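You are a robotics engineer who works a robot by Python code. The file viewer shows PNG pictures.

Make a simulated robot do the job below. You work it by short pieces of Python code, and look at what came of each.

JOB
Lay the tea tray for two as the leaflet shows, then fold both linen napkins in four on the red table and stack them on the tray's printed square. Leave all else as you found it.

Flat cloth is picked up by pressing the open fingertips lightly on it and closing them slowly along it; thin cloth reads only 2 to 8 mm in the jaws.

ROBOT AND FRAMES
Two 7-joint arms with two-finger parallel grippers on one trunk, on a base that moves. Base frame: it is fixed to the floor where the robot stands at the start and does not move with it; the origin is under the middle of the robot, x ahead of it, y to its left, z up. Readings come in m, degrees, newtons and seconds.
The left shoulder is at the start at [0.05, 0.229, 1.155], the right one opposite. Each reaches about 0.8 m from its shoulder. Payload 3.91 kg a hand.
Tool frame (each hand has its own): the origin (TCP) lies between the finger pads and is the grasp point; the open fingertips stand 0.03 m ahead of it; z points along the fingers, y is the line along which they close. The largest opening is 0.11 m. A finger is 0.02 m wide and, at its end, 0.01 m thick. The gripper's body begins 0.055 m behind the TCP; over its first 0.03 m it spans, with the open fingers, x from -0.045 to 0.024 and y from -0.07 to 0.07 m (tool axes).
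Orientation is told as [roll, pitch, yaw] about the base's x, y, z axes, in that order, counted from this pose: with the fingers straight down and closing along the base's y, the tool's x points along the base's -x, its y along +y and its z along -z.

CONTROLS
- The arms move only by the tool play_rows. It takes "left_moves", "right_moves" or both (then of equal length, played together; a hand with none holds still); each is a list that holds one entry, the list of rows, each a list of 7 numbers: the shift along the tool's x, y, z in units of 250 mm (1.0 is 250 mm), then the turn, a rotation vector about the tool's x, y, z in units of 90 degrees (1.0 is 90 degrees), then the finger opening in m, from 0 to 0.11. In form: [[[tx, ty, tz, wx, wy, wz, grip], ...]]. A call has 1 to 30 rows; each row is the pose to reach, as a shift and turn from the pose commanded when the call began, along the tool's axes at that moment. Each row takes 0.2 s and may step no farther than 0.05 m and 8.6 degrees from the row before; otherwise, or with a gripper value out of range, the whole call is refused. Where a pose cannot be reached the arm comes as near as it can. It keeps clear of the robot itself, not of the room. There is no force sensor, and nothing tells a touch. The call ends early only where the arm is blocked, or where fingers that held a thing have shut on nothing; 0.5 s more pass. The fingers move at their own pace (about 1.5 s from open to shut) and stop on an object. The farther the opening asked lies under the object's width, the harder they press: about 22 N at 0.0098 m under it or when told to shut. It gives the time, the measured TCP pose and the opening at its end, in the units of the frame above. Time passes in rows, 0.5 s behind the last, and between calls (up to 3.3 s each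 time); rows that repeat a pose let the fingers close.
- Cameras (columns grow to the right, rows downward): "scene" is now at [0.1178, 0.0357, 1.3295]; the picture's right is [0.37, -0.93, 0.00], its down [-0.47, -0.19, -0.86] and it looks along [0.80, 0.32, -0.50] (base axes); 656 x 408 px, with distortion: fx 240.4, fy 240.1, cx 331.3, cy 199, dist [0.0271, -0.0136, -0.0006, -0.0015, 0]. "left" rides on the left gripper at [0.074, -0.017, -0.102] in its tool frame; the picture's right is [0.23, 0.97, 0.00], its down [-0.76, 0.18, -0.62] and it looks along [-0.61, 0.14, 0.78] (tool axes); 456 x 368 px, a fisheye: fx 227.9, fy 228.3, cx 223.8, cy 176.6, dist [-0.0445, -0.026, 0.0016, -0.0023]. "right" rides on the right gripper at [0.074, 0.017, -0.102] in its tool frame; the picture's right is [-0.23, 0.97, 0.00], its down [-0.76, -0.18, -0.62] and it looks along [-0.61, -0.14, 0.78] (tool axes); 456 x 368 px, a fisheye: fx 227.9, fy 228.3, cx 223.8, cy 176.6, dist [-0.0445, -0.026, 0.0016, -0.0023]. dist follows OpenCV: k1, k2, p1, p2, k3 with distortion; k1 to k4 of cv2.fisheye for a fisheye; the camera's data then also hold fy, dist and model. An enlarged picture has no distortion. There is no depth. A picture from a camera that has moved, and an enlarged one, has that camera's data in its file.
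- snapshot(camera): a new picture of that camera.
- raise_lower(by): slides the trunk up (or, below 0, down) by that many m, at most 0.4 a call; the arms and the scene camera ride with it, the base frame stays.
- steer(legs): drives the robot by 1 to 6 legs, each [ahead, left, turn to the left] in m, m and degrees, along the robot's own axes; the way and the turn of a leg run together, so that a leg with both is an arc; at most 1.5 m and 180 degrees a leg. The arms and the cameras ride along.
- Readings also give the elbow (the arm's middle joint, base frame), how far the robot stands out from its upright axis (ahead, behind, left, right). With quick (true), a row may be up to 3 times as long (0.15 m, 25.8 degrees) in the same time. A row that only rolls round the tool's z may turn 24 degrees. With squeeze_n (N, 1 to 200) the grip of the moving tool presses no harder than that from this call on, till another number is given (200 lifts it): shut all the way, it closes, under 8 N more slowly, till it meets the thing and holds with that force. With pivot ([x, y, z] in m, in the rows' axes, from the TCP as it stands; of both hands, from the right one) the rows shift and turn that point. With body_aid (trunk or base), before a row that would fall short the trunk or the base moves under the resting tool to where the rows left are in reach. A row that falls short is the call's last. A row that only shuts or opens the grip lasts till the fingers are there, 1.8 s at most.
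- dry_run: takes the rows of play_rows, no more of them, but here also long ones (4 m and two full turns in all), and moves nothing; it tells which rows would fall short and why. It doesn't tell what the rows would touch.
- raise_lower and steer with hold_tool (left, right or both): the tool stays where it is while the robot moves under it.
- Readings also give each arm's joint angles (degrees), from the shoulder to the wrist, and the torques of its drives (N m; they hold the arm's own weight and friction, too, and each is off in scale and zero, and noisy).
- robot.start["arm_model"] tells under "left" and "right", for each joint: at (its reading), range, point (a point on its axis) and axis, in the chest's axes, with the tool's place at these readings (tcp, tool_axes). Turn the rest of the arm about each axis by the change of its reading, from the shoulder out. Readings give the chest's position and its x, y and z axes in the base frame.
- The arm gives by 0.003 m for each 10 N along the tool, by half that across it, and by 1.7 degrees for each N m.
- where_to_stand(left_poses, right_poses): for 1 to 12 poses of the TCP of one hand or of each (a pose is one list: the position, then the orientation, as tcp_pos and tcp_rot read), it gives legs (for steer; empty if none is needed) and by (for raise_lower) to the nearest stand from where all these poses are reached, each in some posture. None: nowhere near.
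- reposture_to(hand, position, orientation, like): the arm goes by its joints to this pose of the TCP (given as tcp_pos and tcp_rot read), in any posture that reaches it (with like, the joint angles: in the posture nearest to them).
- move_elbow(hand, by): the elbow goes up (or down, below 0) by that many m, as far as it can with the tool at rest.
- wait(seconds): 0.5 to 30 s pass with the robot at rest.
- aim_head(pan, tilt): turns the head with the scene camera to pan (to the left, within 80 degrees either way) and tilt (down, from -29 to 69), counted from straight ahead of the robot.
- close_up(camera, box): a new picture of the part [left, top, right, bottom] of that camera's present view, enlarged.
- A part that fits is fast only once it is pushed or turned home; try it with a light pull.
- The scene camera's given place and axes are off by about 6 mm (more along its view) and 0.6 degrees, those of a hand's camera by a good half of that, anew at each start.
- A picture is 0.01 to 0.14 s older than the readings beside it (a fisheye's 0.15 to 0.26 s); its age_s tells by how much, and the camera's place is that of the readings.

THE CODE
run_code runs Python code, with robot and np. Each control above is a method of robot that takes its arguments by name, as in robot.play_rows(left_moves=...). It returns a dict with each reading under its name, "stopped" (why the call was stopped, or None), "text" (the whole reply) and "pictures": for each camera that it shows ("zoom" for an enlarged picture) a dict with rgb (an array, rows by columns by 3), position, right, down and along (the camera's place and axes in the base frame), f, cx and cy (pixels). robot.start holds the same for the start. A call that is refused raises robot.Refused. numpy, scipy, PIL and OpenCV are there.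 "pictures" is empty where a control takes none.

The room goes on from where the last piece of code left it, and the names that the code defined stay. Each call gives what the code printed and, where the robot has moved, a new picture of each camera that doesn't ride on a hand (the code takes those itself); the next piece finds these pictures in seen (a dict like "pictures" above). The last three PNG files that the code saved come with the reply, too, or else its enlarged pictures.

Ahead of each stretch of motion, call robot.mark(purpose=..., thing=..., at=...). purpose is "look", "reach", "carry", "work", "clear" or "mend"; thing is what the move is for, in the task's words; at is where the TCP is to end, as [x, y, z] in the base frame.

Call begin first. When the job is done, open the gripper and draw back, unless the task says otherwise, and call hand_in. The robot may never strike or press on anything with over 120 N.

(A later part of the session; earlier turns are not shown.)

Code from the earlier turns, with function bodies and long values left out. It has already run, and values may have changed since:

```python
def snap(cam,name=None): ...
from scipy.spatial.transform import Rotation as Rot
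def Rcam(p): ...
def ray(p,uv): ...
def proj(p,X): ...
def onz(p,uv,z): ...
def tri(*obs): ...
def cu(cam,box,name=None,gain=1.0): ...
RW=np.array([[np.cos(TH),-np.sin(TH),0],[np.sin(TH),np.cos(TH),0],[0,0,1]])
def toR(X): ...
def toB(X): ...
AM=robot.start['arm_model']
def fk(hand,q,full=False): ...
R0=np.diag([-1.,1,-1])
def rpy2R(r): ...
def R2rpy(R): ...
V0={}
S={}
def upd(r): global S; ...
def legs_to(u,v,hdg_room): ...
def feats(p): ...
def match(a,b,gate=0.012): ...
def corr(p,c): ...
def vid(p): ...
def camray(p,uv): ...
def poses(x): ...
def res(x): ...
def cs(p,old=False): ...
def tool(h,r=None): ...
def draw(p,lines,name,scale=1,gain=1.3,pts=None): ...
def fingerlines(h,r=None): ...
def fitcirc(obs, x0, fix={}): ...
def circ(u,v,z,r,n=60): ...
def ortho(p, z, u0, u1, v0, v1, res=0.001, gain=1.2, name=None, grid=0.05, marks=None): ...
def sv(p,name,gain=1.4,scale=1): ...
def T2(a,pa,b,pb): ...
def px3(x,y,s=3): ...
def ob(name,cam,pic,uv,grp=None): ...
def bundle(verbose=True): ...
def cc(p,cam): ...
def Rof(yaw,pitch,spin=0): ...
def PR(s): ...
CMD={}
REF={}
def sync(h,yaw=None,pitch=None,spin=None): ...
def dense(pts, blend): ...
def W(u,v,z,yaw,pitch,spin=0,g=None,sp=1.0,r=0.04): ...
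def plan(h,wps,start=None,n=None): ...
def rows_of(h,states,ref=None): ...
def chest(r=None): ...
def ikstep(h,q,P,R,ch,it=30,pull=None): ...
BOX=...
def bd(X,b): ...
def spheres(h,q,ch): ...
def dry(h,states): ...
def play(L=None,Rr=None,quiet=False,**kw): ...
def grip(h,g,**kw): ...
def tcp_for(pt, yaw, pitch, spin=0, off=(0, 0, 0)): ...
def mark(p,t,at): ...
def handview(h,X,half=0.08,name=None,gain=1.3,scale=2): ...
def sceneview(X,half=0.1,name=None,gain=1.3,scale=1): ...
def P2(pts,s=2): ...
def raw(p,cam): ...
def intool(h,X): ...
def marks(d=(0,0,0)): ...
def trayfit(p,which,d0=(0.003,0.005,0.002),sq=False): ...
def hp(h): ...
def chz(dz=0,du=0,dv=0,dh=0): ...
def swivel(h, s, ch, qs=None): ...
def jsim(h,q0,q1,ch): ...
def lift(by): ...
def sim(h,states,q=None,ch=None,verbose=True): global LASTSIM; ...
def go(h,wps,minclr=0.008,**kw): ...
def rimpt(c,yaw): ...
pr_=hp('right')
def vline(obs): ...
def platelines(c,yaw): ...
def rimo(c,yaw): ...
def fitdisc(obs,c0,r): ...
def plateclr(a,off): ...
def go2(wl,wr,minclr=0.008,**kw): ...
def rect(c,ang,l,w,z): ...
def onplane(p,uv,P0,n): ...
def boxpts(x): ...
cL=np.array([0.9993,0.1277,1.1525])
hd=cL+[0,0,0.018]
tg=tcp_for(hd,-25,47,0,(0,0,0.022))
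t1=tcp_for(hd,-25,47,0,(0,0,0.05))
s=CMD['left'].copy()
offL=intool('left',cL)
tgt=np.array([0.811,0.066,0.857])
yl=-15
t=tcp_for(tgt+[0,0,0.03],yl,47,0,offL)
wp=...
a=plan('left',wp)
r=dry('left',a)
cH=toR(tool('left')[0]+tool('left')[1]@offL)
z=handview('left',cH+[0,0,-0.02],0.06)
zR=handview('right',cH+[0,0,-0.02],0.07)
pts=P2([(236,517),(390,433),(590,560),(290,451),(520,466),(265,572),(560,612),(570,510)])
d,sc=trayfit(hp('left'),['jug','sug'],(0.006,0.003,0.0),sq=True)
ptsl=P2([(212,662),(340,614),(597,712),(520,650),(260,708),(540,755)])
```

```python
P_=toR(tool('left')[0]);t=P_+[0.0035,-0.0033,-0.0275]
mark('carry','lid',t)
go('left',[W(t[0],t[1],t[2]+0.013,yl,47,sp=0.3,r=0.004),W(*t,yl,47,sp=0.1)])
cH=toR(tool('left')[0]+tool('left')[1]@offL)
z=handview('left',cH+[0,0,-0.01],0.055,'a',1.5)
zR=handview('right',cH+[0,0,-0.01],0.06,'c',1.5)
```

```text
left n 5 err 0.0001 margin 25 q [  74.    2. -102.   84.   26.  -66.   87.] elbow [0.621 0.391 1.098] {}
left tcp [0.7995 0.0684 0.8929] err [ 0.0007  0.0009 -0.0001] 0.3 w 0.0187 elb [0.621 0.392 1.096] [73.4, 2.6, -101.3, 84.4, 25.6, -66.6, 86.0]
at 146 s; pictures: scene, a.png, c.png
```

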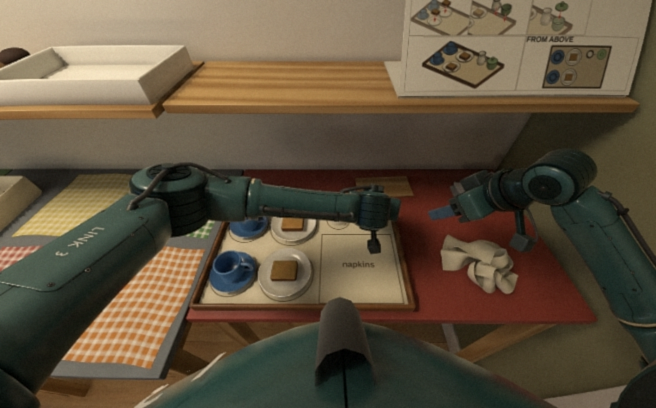

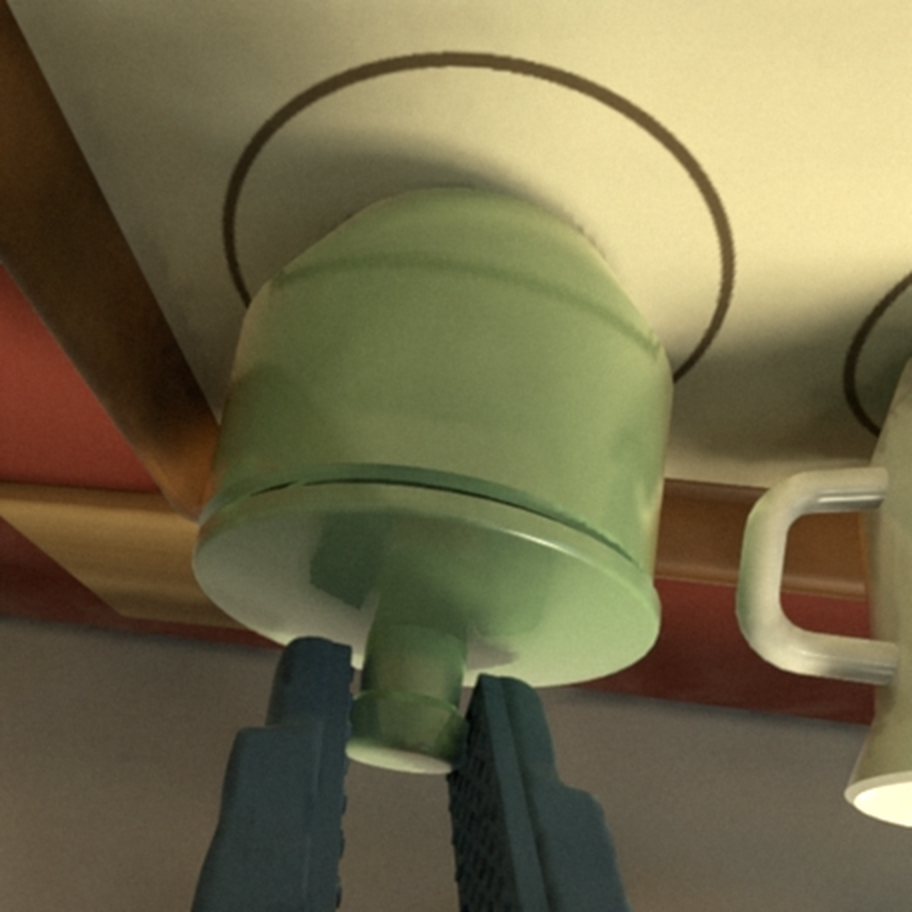

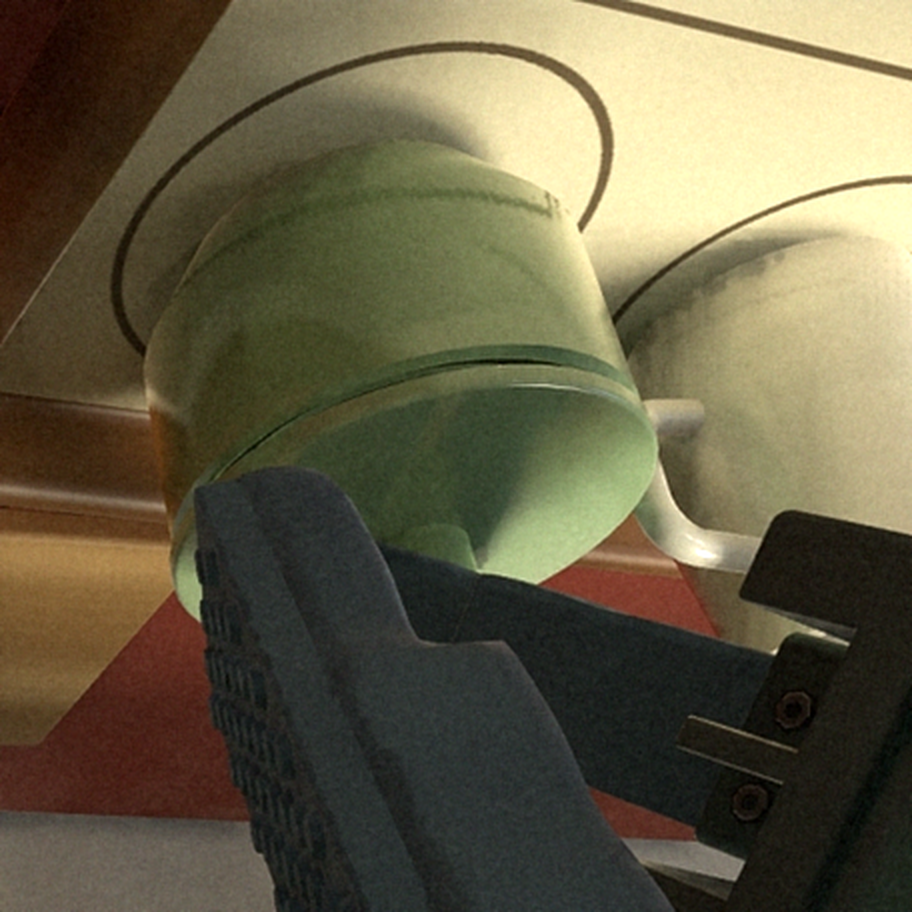

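```python
s=CMD['left'].copy();s[2]-=0.0025;s[1]-=0.0005
play(L=[s])
grip('left',0.045)
s=CMD['left'];tb=tcp_for(s[:3],yl,47,0,(0,0,0.05))
mark('clear','lid',[0.70,0.17,1.0])
go('left',[W(*tb,yl,47,sp=0.5,r=0.02),W(0.70,0.17,1.0,-30,38)])
zs=sceneview([0.72,0.22,0.81],0.19,'a',1.3,2)
zn=sceneview([0.67,-0.18,0.81],0.09,'b',1.3,2)
zg=sceneview([0.92,-0.28,0.81],0.09,'c',1.8,2)
```

```text
left tcp [0.7997 0.0674 0.8923] err [0.0009 0.0004 0.0018] 0.4 w 0.0187 elb [0.621 0.39  1.099] [73.9, 2.2, -102.3, 84.1, 25.8, -66.3, 86.9]
left tcp [0.7992 0.0675 0.8905] err [ 0.0004  0.0005 -0.    ] 0.3 w 0.0447 elb [0.621 0.39  1.098] [73.7, 2.2, -102.3, 84.0, 25.6, -66.2, 87.0]
left n 8 err 0.0000 margin 21 q [ 88.  28. -96. 123.  48. -71.  73.] elbow [0.605 0.528 1.176] {}
left tcp [0.6996 0.1711 1.0005] err [-0.0004  0.0011  0.0005] 0.2 w 0.0447 elb [0.604 0.529 1.173] [87.0, 28.9, -95.3, 123.7, 47.9, -71.4, 72.3]
at 150 s; pictures: scene, a.png, b.png, c.png
```

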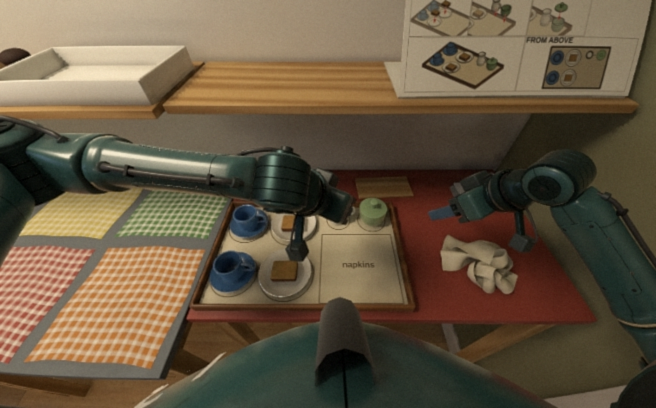

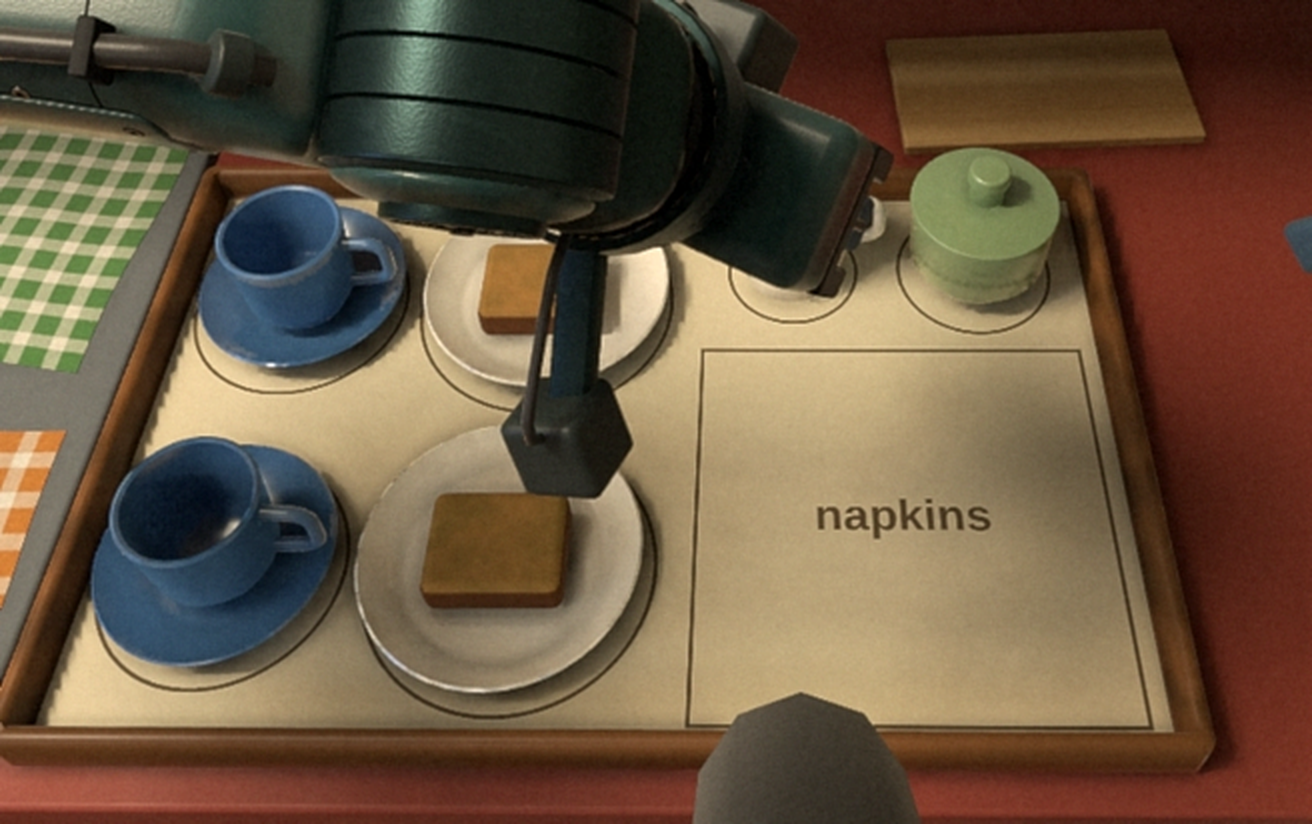

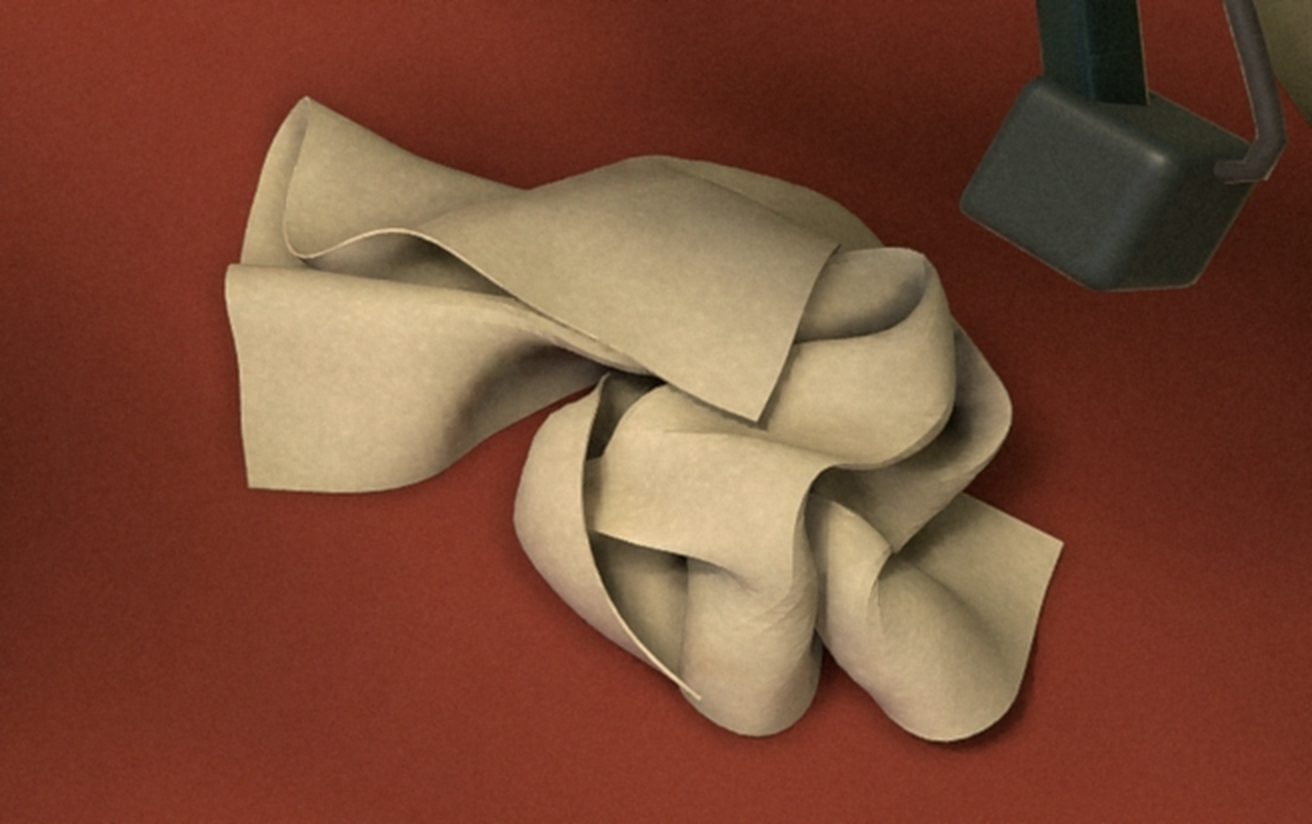

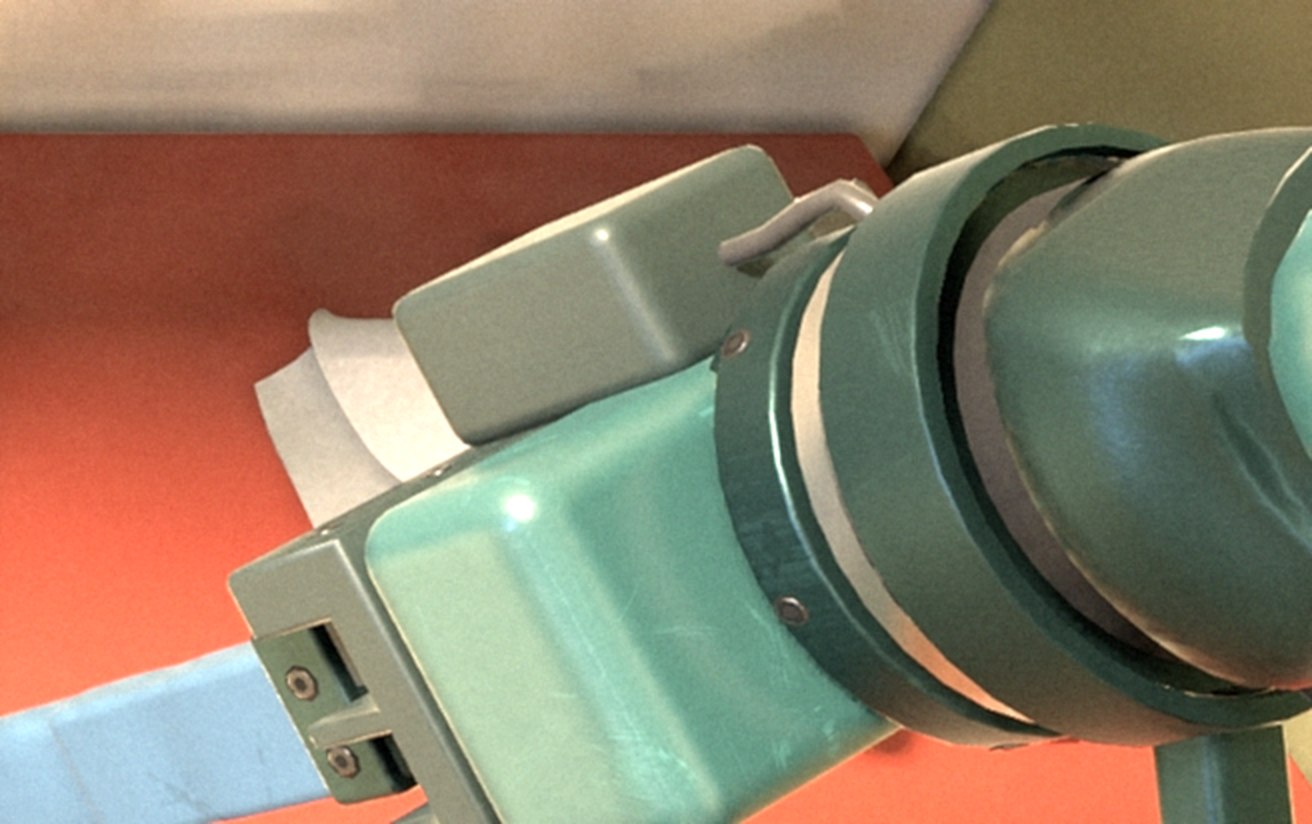

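```python
sv(V0['nap1'],'a',1.3,2)
pR_=hp('right');sv(pR_,'b',1.2,2)
pL_=hp('left');sv(pL_,'c',1.2,2)
print(proj(pR_,toB([0.67,-0.18,0.82])),proj(pL_,toB([0.67,-0.18,0.82])))
```

```text
[[110.2792 -19.3626]] [[52.136  66.2984]]
at 150 s; pictures: a.png, b.png, c.png
```

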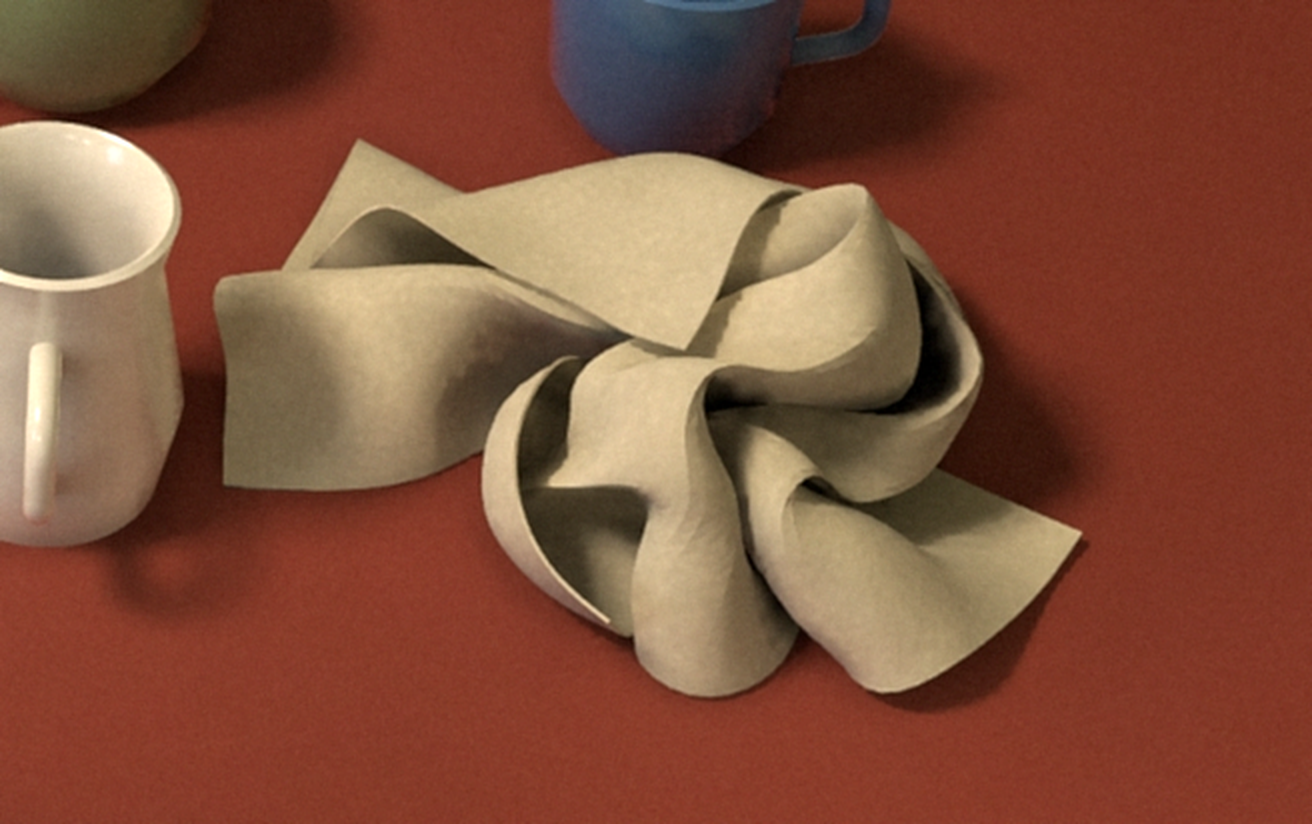

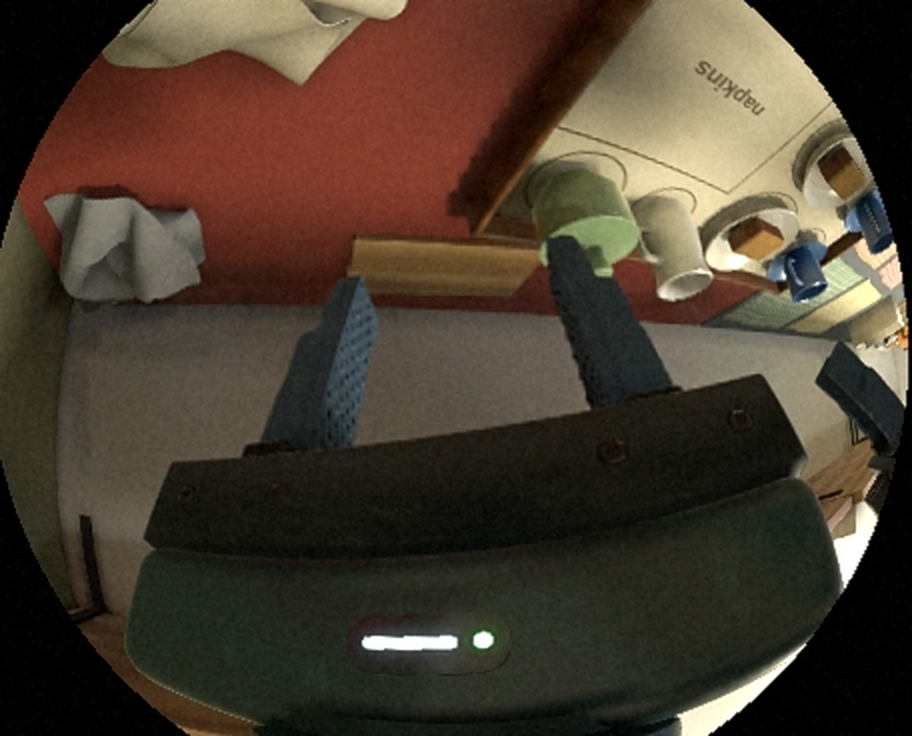

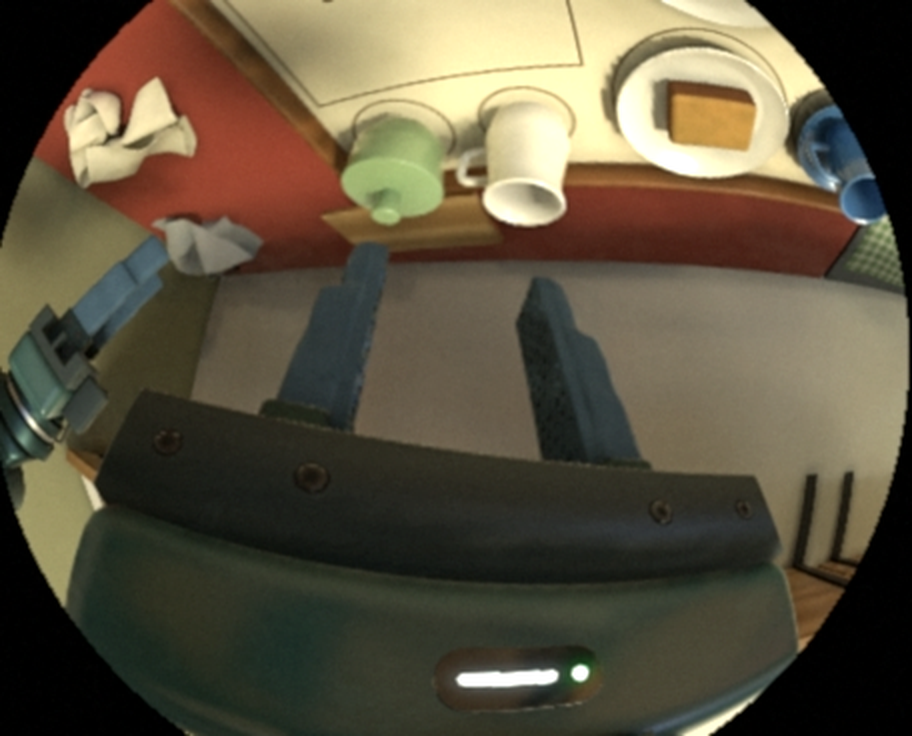

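```python
N0=cc(V0['nap1'],'scene')
def T3(*o):
    X,e=tri(*[(p,px3(*uv,s)) for p,uv,s in o]);return toR(X),max(e)
NP={}
for nm,a,b in [('A',(248,487),(223,485)),('f1',(228,267),(217,283)),('f2',(305,97),(359,139)),('f3',(405,229),(385,207)),('B',(759,421),(686,350)),('B2',(838,245),(795,191)),('C',(700,697),(609,623)),('C2',(607,375),(575,356)),('D',(1063,542),(1082,534)),('top',(922,254),(863,188)),('fold',(828,467),(718,369)),('e',(892,550),(815,478))]:
    NP[nm]=T3((zn,a,2),(N0,b,2));print(nm,NP[nm])
print(T3((zn,(248,487),2),(N0,(223,485),2),(pL_,(160,77),2)),T3((zn,(305,97),2),(N0,(359,139),2),(pL_,(192,157),2),(pR_,(302,85),2)))
print('tray edge',toR(onz(zs,px3(1213,745,2),0.818)),toR(onz(zs,px3(1090,172,2),0.818)))
print(toR(onz(pr_,px3(335,247,2),0.794)))
sv(V0['nap2'],'a',2.0,2)
zg2=cc(cu('right',[5,80,125,170]),'right');sv(zg2,'b',2.0,2)
zg3=cc(cu('left',[65,95,145,150]),'left');sv(zg3,'c',1.6,2)
```

```text
A (array([ 0.6615, -0.0923,  0.7963]), 0.0003)
f1 (array([ 0.7062, -0.0957,  0.8115]), 0.0011)
f2 (array([ 0.7559, -0.1319,  0.8079]), 0.0003)
f3 (array([ 0.704 , -0.1281,  0.8328]), 0.0004)
B (array([ 0.653 , -0.1786,  0.8413]), 0.0)
B2 (array([ 0.6886, -0.2069,  0.8507]), 0.0002)
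C (array([ 0.6058, -0.1571,  0.8175]), 0.0001)
C2 (array([ 0.6735, -0.1638,  0.8216]), 0.001)
D (array([ 0.6468, -0.2609,  0.7989]), 0.0001)
top (array([ 0.6824, -0.2181,  0.857 ]), 0.0)
fold (array([ 0.6375, -0.1803,  0.8513]), 0.0004)
e (array([ 0.6298, -0.1996,  0.831 ]), 0.0004)
(array([ 0.6657, -0.0938,  0.7942]), 0.0043) (array([ 0.7576, -0.1325,  0.8083]), 0.0058)
tray edge [0.5698 0.0017 0.818 ] [ 0.863  -0.0026  0.818 ]
[ 0.7658 -0.129   0.794 ]
at 150 s; pictures: a.png, b.png, c.png
```

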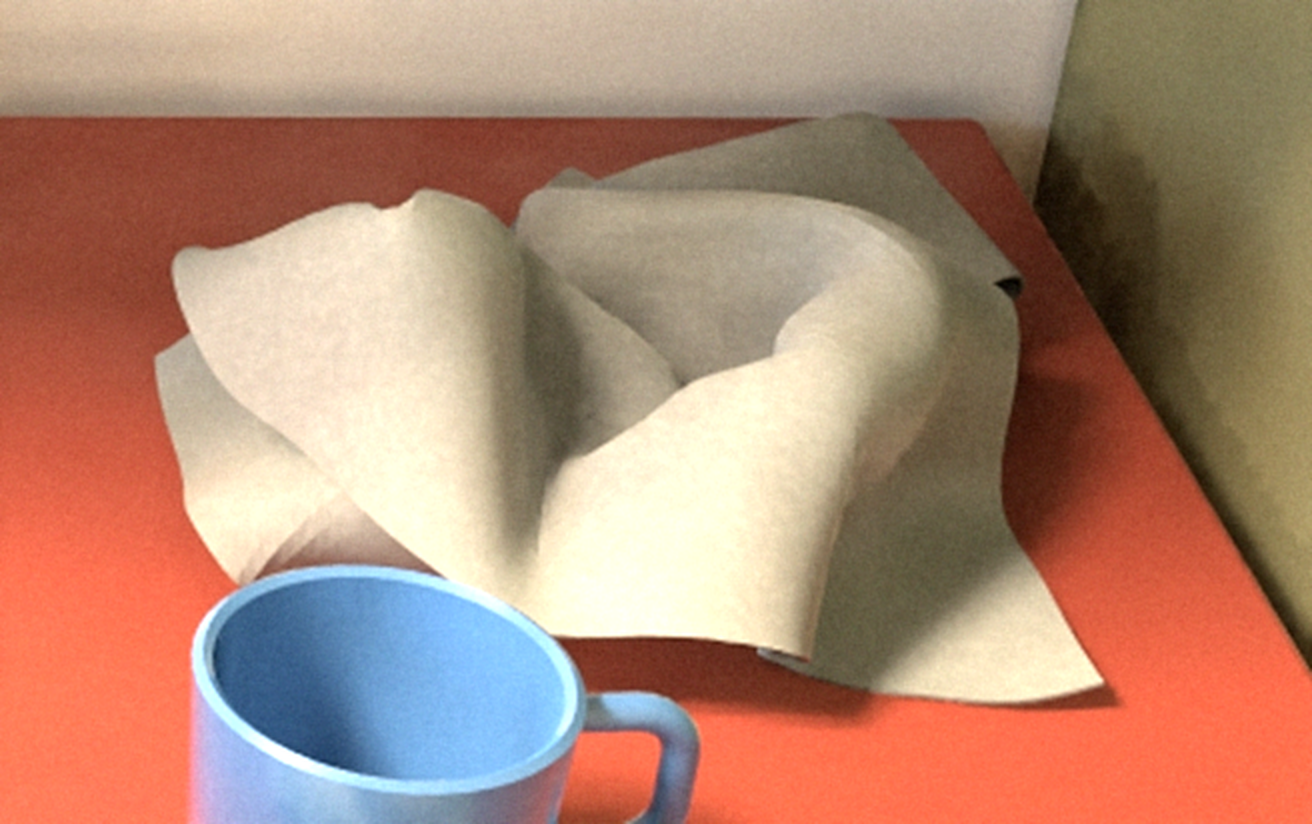

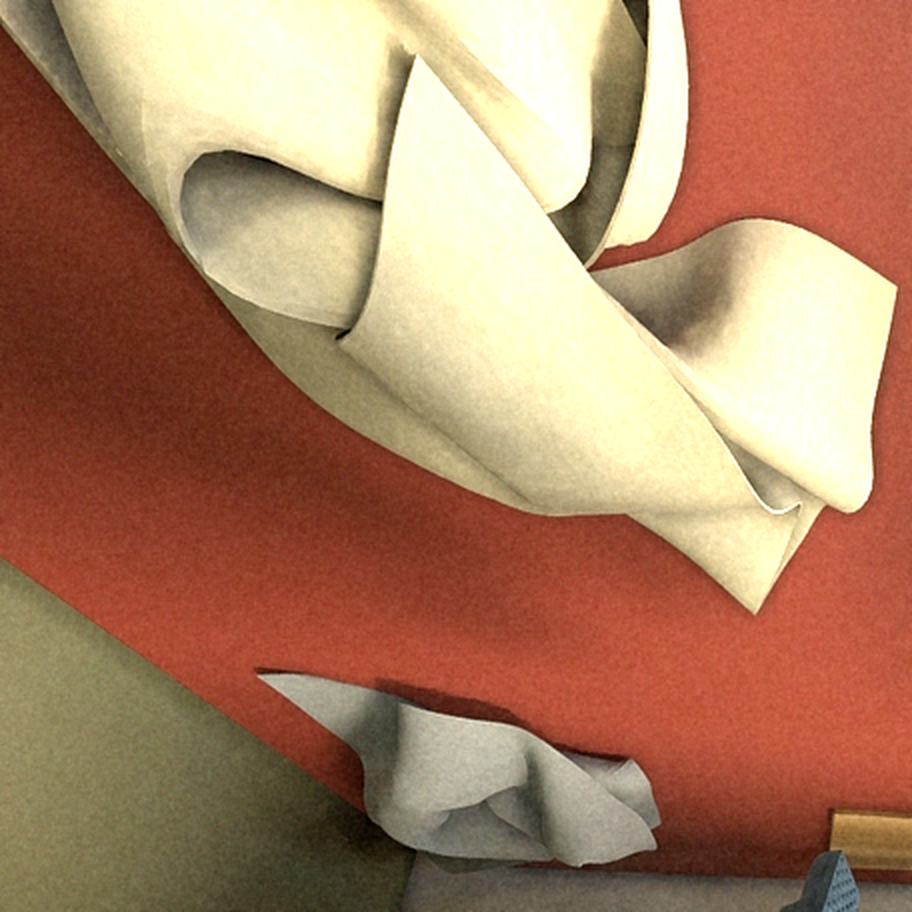

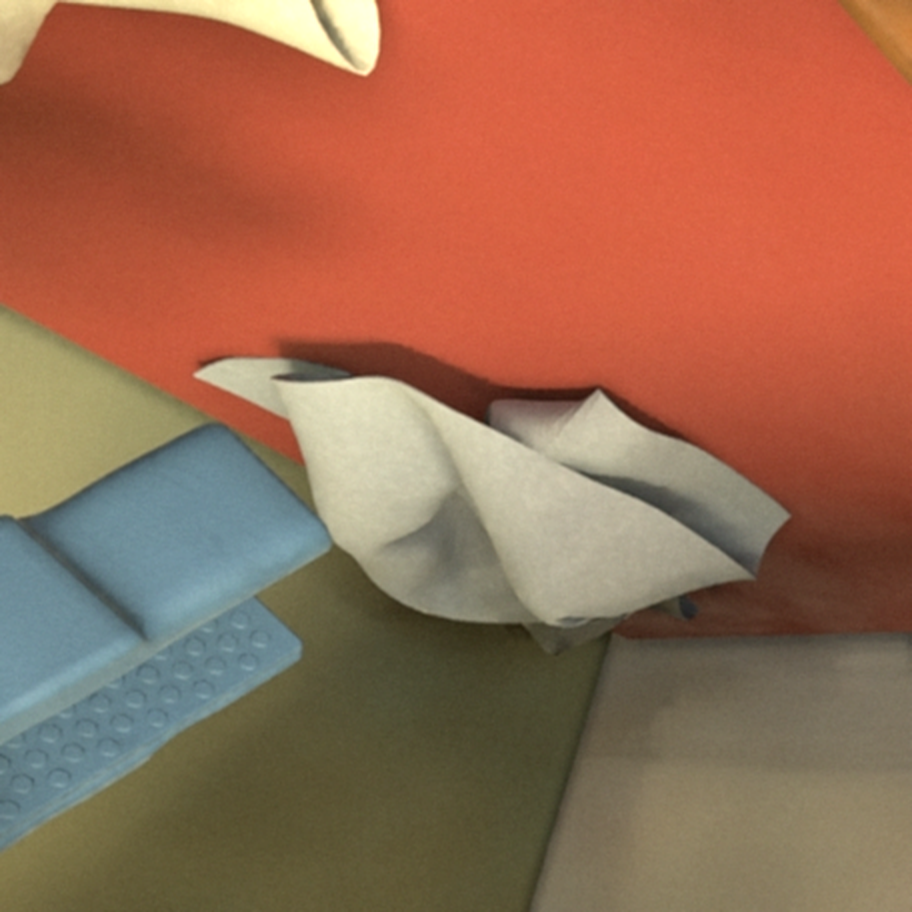

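```python
AXS={h:[np.array(a)/np.linalg.norm(a) for a in AM[h]['axis']] for h in AM};PTS={h:np.array(AM[h]['point']) for h in AM}
KS={h:[np.array([[0,-a[2],a[1]],[a[2],0,-a[0]],[-a[1],a[0],0]]) for a in AXS[h]] for h in AM};K2={h:[k@k for k in KS[h]] for h in AM};I3=np.eye(3)
def fk(hand,q,full=False):
    m=AM[hand];R=I3;t=np.zeros(3);pts=np.empty((7,3));axs=np.empty((7,3));th=np.radians(np.array(q)-m['at']);sn=np.sin(th);cn=1-np.cos(th)
    for i in range(7):
        p=PTS[hand][i];pts[i]=R@p+t;axs[i]=R@AXS[hand][i];Ri=I3+sn[i]*KS[hand][i]+cn[i]*K2[hand][i];t=t+R@(p-Ri@p);R=R@Ri
    P=R@np.array(m['tcp'])+t;Rr=R@np.array(m['tool_axes']).T
    return (P,Rr,pts,axs) if full else (P,Rr)
# cloth mode: the fourth number is a sideways lean (+ = fingertips to the left), not a yaw
MODE={'lean':False}
Rof_yaw=Rof
def Rof(a,pitch,spin=0):
    if not MODE['lean']: return Rof_yaw(a,pitch,spin)
    return RW@Rot.from_euler('YXZ',[-pitch,a,spin],degrees=True).as_matrix()@R0
MODE['lean']=True
def sync(h,*a):
    P,R=tool(h);REF[h]=(P,R);e=Rot.from_matrix(RW.T@R@R0.T).as_euler('YXZ',degrees=True);CMD[h]=np.r_[toR(P),e[1],-e[0],e[2],CMD[h][6]]
for h in('left','right'): sync(h);print(CMD[h])
def chest_at(u,v,hd,z): return toB([u,v,z]),RW@Rot.from_euler('z',hd,degrees=True).as_matrix()
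def evalpath(h,states,q,ch):
    rg=np.array(AM[h]['range']);mg=99;cl=1;tc=1;em=0;c=toR(ch[0]);who=None
    for s in states:
        q,e=ikstep(h,q,*PR(s),ch);em=max(em,e);m=np.minimum(q-rg[:,0],rg[:,1]-q);m[3]=min(m[3],q[3]-15)
        if m.min()<mg: mg=m.min();who=int(m.argmin())+1
        for n,x,rad in spheres(h,q,ch):
            if n=='elbow': rad=0.076
            cl=min(cl,bd(x,BOX['wall'])-rad,bd(x,BOX['doorframe'])-rad,bd(x,BOX['shelf'])-rad)
            if n!='upper': tc=min(tc,np.hypot(x[0]-c[0],x[1]-c[1])-rad)
    return round(em,3),round(mg),who,round(cl,3),round(tc,3),q
Lp=plan('left',[W(0.68,-0.105,0.826,0,0,-90),W(0.62,-0.03,1.12,0,35,-90),W(0.55,-0.03,1.08,0,30,-90),W(0.77,-0.03,0.94,0,25,-90),W(0.60,-0.03,0.83,0,0,-90)],start=[0.68,-0.105,0.9,0,0,-90,0])[::2]
Rp=plan('right',[W(0.615,-0.15,0.835,-10,0,25),W(0.62,-0.29,1.12,-10,35,90),W(0.55,-0.29,1.08,-10,30,90),W(0.77,-0.29,0.94,-10,25,90),W(0.60,-0.29,0.83,-10,0,90)],start=[0.615,-0.15,0.9,-10,0,25,0])[::2]
import time;t0=time.time();out=[]
for u in(0.15,0.21,0.27):
  for v in(0.04,0.09,0.14):
    for hd in(0,-15,-30):
        ch=chest_at(u,v,hd,1.275)
        l=evalpath('left',Lp,[70,25,-85,90,40,-60,0],ch)
        r_=max((evalpath('right',Rp,q0,ch) for q0 in([15,10,0,90,20,-100,0],[15,25,-10,90,35,-90,0])),key=lambda x:min(x[1]/500,x[3]))
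        out.append((u,v,hd,l[:5],r_[:5]))
for o in out: print(*[np.array(x,float) if isinstance(x,tuple) else x for x in o])
print(time.time()-t0)
```

```text
[  0.6996   0.1711   1.0005 -18.1023  34.2308 -24.418    0.045 ]
[ 0.7204 -0.0804  0.9596 15.139  28.6499 26.0266  0.06  ]
0.15 0.04 0 [0.091 0.    2.    0.055 0.234] [ 0.     4.     6.    -0.076  0.254]
0.15 0.04 -15 [ 0.    16.     6.     0.055  0.296] [ 0.     9.     6.    -0.068  0.232]
0.15 0.04 -30 [0.    9.    6.    0.055 0.296] [ 0.014 -4.     4.    -0.035  0.204]
0.15 0.09 0 [0.256 0.    2.    0.055 0.241] [ 0.     5.     6.    -0.067  0.274]
0.15 0.09 -15 [ 0.004 -1.     4.     0.055  0.256] [ 0.    10.     6.    -0.039  0.252]
0.15 0.09 -30 [ 0.    10.     6.     0.055  0.309] [ 0.02  -6.     4.    -0.005  0.224]
0.15 0.14 0 [0.365 0.    2.    0.05  0.222] [ 0.     6.     6.    -0.031  0.294]
0.15 0.14 -15 [ 0.058 -2.     4.     0.055  0.239] [ 0.    12.     6.    -0.006  0.272]
0.15 0.14 -30 [ 0.    11.     6.     0.055  0.321] [ 0.03  -7.     4.     0.016  0.244]
0.21 0.04 0 [0.    1.    2.    0.055 0.237] [ 0.     1.     6.    -0.076  0.273]
0.21 0.04 -15 [0.    8.    6.    0.055 0.237] [ 0.     4.     6.    -0.076  0.216]
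0.21 0.04 -30 [0.    0.    6.    0.055 0.237] [ 0.     9.     6.    -0.055  0.19 ]
0.21 0.09 0 [0.134 0.    2.    0.049 0.232] [ 0.     1.     6.    -0.076  0.261]
0.21 0.09 -15 [0.    9.    6.    0.055 0.253] [ 0.     4.     6.    -0.056  0.239]
0.21 0.09 -30 [0.    1.    6.    0.055 0.253] [ 0.    11.     6.    -0.025  0.213]
0.21 0.14 0 [0.358 0.    2.    0.04  0.22 ] [ 0.     3.     6.    -0.028  0.282]
0.21 0.14 -15 [0.01  0.    2.    0.055 0.237] [ 0.     6.     6.    -0.021  0.261]
0.21 0.14 -30 [0.    3.    6.    0.055 0.275] [ 0.    12.     6.     0.01   0.235]
0.27 0.04 0 [0.    6.    6.    0.055 0.179] [ 0.051  0.     4.    -0.076  0.295]
0.27 0.04 -15 [0.    5.    6.    0.055 0.179] [ 0.     1.     6.    -0.076  0.261]
0.27 0.04 -30 [0.    4.    6.    0.015 0.179] [ 0.     4.     6.    -0.073  0.18 ]
0.27 0.09 0 [0.029 0.    2.    0.055 0.198] [ 0.025  0.     4.    -0.076  0.293]
0.27 0.09 -15 [0.    0.    6.    0.055 0.198] [ 0.     0.     6.    -0.069  0.231]
0.27 0.09 -30 [0.    6.    6.    0.018 0.198] [ 0.     4.     6.    -0.039  0.205]
0.27 0.14 0 [0.281 0.    2.    0.007 0.222] [ 0.     2.     4.    -0.073  0.32 ]
0.27 0.14 -15 [0.    3.    6.    0.055 0.225] [ 0.     2.     6.    -0.031  0.255]
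0.27 0.14 -30 [0.    3.    6.    0.022 0.225] [ 0.     6.     6.    -0.001  0.23 ]
1.1802070140838623
at 150 s; pictures: none, as the robot has not moved
```

```python
Lp=plan('left',[W(0.68,-0.105,0.826,-10,0,-90),W(0.60,-0.035,0.95,-15,22,-90),W(0.50,-0.03,0.94,-15,15,-90),W(0.78,-0.03,0.92,-15,32,-90),W(0.60,-0.03,0.83,-10,5,-90)],start=[0.68,-0.105,0.9,-10,0,-90,0])[::2]
Rp=plan('right',[W(0.615,-0.15,0.835,-10,5,25),W(0.60,-0.29,0.95,-12,22,90),W(0.50,-0.29,0.94,-12,15,90),W(0.78,-0.29,0.92,-12,32,90),W(0.60,-0.29,0.83,-12,5,90)],start=[0.615,-0.15,0.9,-10,10,25,0])[::2]
for u in(0.12,0.16,0.20):
  for v in(0.03,0.07,0.11):
    for hd in(-5,-15,-25):
        ch=chest_at(u,v,hd,1.28)
        l=max((evalpath('left',Lp,q0,ch) for q0 in([70,25,-85,90,40,-60,0],[50,15,-65,90,30,-70,0])),key=lambda x:x[1])
        r_=max((evalpath('right',Rp,q0,ch) for q0 in([15,0,10,90,0,-100,0],[15,10,0,90,20,-100,0],[15,25,-10,90,35,-90,0])),key=lambda x:min(x[1]/500,x[3]))
        print(u,v,hd,np.array(l[:5],float),np.array(r_[:5],float))
```

```text
0.12 0.03 -5 [0.01  0.    4.    0.08  0.256] [ 0.    14.     6.    -0.036  0.204]
0.12 0.03 -15 [ 0.    25.     2.     0.069  0.302] [ 0.    11.     2.    -0.014  0.194]
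0.12 0.03 -25 [ 0.    24.     4.     0.069  0.302] [ 0.021 -6.     4.    -0.009  0.185]
0.12 0.07 -5 [0.062 1.    4.    0.082 0.24 ] [ 0.    16.     6.    -0.014  0.219]
0.12 0.07 -15 [0.    5.    4.    0.069 0.283] [ 0.    12.     4.     0.007  0.209]
0.12 0.07 -25 [ 0.    29.     4.     0.069  0.306] [ 0.025 -6.     4.    -0.007  0.224]
0.12 0.11 -5 [ 0.19  -3.     4.     0.068  0.251] [ 0.    16.     6.     0.01   0.235]
0.12 0.11 -15 [ 0.016 -8.     4.     0.082  0.246] [0.    2.    4.    0.02  0.226]
0.12 0.11 -25 [ 0.    20.     4.     0.069  0.314] [ 0.031 -7.     4.     0.02   0.216]
0.16 0.03 -5 [ 0.    12.     2.     0.069  0.262] [ 0.    12.     6.    -0.048  0.185]
0.16 0.03 -15 [ 0.    26.     4.     0.069  0.262] [ 0.    13.     2.    -0.027  0.175]
0.16 0.03 -25 [ 0.    18.     4.     0.069  0.262] [ 0.     5.     2.    -0.005  0.164]
0.16 0.07 -5 [0.007 0.    2.    0.071 0.242] [ 0.    13.     6.    -0.026  0.202]
0.16 0.07 -15 [ 0.    22.     2.     0.069  0.266] [ 0.    16.     6.    -0.005  0.191]
0.16 0.07 -25 [ 0.    24.     4.     0.069  0.266] [0.    9.    2.    0.017 0.181]
0.16 0.11 -5 [0.122 3.    2.    0.057 0.246] [ 0.    13.     6.    -0.001  0.219]
0.16 0.11 -15 [0.    9.    2.    0.069 0.272] [ 0.    17.     6.     0.019  0.209]
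0.16 0.11 -25 [ 0.    30.     2.     0.069  0.275] [ 0.    -4.     4.     0.02   0.198]
0.2 0.03 -5 [ 0.    18.     2.     0.069  0.222] [ 0.    10.     6.    -0.059  0.169]
0.2 0.03 -15 [ 0.    21.     4.     0.069  0.222] [ 0.    13.     6.    -0.038  0.158]
0.2 0.03 -25 [ 0.    14.     4.     0.069  0.222] [ 0.     8.     2.    -0.016  0.146]
0.2 0.07 -5 [0.    9.    2.    0.069 0.227] [ 0.    10.     6.    -0.036  0.187]
0.2 0.07 -15 [ 0.    26.     2.     0.069  0.227] [ 0.    13.     6.    -0.016  0.177]
0.2 0.07 -25 [ 0.    20.     4.     0.069  0.227] [ 0.    12.     2.     0.006  0.165]
0.2 0.11 -5 [0.02  1.    2.    0.07  0.237] [ 0.    11.     6.    -0.009  0.205]
0.2 0.11 -15 [ 0.    16.     2.     0.069  0.237] [ 0.    13.     6.     0.009  0.195]
0.2 0.11 -25 [ 0.    27.     4.     0.069  0.237] [ 0.    16.     2.     0.02   0.184]
at 150 s; pictures: none, as the robot has not moved
```

```python
def basepose():
    c,A=chest();cr=toR(c);hd=np.degrees(np.arctan2(*(RW.T@A[:,0])[[1,0]]));return np.array([cr[0],cr[1],hd,cr[2]])
def holdsim(h,path,q=None,s=None):
    q=S[h+'_joint angles'] if q is None else q;s=CMD[h] if s is None else s;rg=np.array(AM[h]['range']);cl=1;mg=99
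    for b in path:
        ch=chest_at(*b);q,e=ikstep(h,q,*PR(s),ch);el=spheres(h,q,ch)[0][1];cl=min(cl,bd(el,BOX['wall'])-0.076,bd(el,BOX['doorframe'])-0.076);mg=min(mg,np.minimum(q-rg[:,0],rg[:,1]-q).min())
    print(h,'q',q.round(0),'elbow',el.round(3),'clr %.3f mg %.0f e %.4f'%(cl,mg,e));return q
b0=basepose();print(b0);b1=b0.copy();b1[3]=1.28;b2=np.array([0.19,0.125,-22,1.28])
path=list(np.linspace(b0,b1,6))+list(np.linspace(b1,b2,15))
qL=holdsim('left',path);qR=holdsim('right',path);ch=chest_at(*b2)
a=plan('right',[W(0.63,-0.15,0.92,-5,10,25),W(0.615,-0.15,0.835,-10,5,25)]);qR2=sim('right',a,qR,ch);print(evalpath('right',Rp,qR2,ch))
a=plan('left',[W(0.69,-0.05,0.92,-10,10,-80),W(0.68,-0.105,0.826,-10,0,-90)]);qL2=sim('left',a,qL,ch);print(evalpath('left',Lp,qL2,ch))
for s in Rp: 
    qR2,e=ikstep('right',qR2,*PR(s),ch);print(s[:6].round(2),qR2.round(0),spheres('right',qR2,ch)[0][1].round(3))
```

```text
[0.2751 0.1669 0.2748 1.1899]
left q [  78.   64. -104.  125.   33.  -56.   74.] elbow [0.561 0.513 1.244] clr 0.827 mg 19 e 0.0000
right q [ 42.   5. -40.  75.  37. -74. -14.] elbow [ 0.347 -0.202  1.059] clr 0.032 mg 20 e 0.0000
right n 8 err 0.0000 margin 21 q [ 37.  10. -52.  72.  23. -89.  -3.] elbow [ 0.315 -0.215  1.04 ] {}
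(np.float64(0.0), 21, 6, np.float64(-0.048), np.float64(0.3), array([ 45.5641,  26.4064, -61.7251,  67.2907,  38.6079, -76.0248,
       -73.9836]))
left n 12 err 0.0001 margin 17 q [  65.   -6. -104.   35.   89.  -55.  -25.] elbow [0.56  0.168 1.148] {}
(np.float64(0.0), 24, 2, np.float64(0.069), np.float64(0.251), array([  74.8984,   11.742 , -119.538 ,   81.8377,   66.6461,  -47.8403,
         15.9737]))
[  0.62  -0.15   0.89 -10.     9.09  25.  ] [ 37.  13. -51.  83.  23. -94.  -1.] [ 0.309 -0.231  1.044]
[  0.61  -0.16   0.85 -10.2    6.76  31.65] [ 37.  14. -53.  76.  25. -89.  -9.] [ 0.309 -0.232  1.044]
[  0.61  -0.2    0.88 -10.7   10.99  47.89] [ 39.  22. -54.  84.  28. -87. -24.] [ 0.293 -0.27   1.058]
[  0.61  -0.23   0.9  -11.2   15.24  64.15] [ 41.  29. -55.  90.  32. -85. -39.] [ 0.276 -0.305  1.078]
[  0.6   -0.27   0.93 -11.71  19.5   80.46] [ 44.  37. -56.  94.  36. -81. -54.] [ 0.258 -0.336  1.101]
[  0.54  -0.29   0.94 -12.    17.92  90.  ] [ 41.  48. -56. 106.  40. -82. -61.] [ 0.207 -0.367  1.121]
[  0.59  -0.29   0.93 -12.    20.38  90.  ] [ 43.  42. -57.  97.  38. -78. -63.] [ 0.24 -0.35  1.11]
[  0.68  -0.29   0.93 -12.    26.01  90.  ] [ 50.  28. -58.  75.  35. -69. -69.] [ 0.306 -0.312  1.107]
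[  0.76  -0.29   0.91 -12.    28.61  90.  ] [ 57.  14. -58.  47.  35. -56. -77.] [ 0.371 -0.257  1.122]
[  0.67  -0.29   0.87 -12.    16.08  90.  ] [ 50.  22. -60.  61.  37. -69. -75.] [ 0.329 -0.285  1.099]
[  0.61  -0.29   0.84 -12.     6.58  90.  ] [ 46.  26. -62.  67.  39. -76. -74.] [ 0.3   -0.298  1.087]
at 150 s; pictures: none, as the robot has not moved
```

```python
mark('reach','beige napkin',[0.63,-0.15,0.9])
r=upd(robot.raise_lower(by=0.088,hold_tool='both'));print(basepose())
r=upd(robot.steer(legs=legs_to(0.19,0.125,-22),hold_tool='both'));print(basepose())
for h in('left','right'): sync(h);print(CMD[h],S[h+'_joint angles'],toR(S[h+'_elbow']))
assert not r['stopped']
r=upd(robot.move_elbow(hand='right',by=-0.04));sync('right');print(r['text'][:200],S['right_joint angles'],toR(S['right_elbow']))
zn=sceneview([0.67,-0.17,0.81],0.1,'b',1.3,2)
```

```text
[0.2751 0.1668 0.2748 1.2781]
[  0.1921   0.1259 -21.8761   1.2779]
[  0.6998   0.1726   1.     -17.9549  34.301  -24.3176   0.045 ] [79.1, 64.0, -105.1, 125.4, 32.5, -56.5, 74.2] [0.5631 0.5142 1.244 ]
[ 0.7206 -0.0779  0.9593 15.3287 28.2075 26.3985  0.06  ] [42.0, 5.6, -40.5, 75.7, 37.8, -74.3, -13.6] [ 0.3493 -0.2029  1.058 ]
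t: 156.6
left_tcp_pos: [0.5898, 0.4137, 1.0001]
left_tcp_rot: [0.1, -38.2, -8.7]
left_gripper_width: 0.0447
left_joint angles: [79.1, 63.9, -105.1, 125.4, 32.5, -56.5, 74.2]
left_joint torques: [8.82, [36.9, -1.9, -28.3, 75.6, 27.9, -79.3, -21.7] [ 0.3457 -0.162   1.041 ]
at 157 s; pictures: scene, b.png
```

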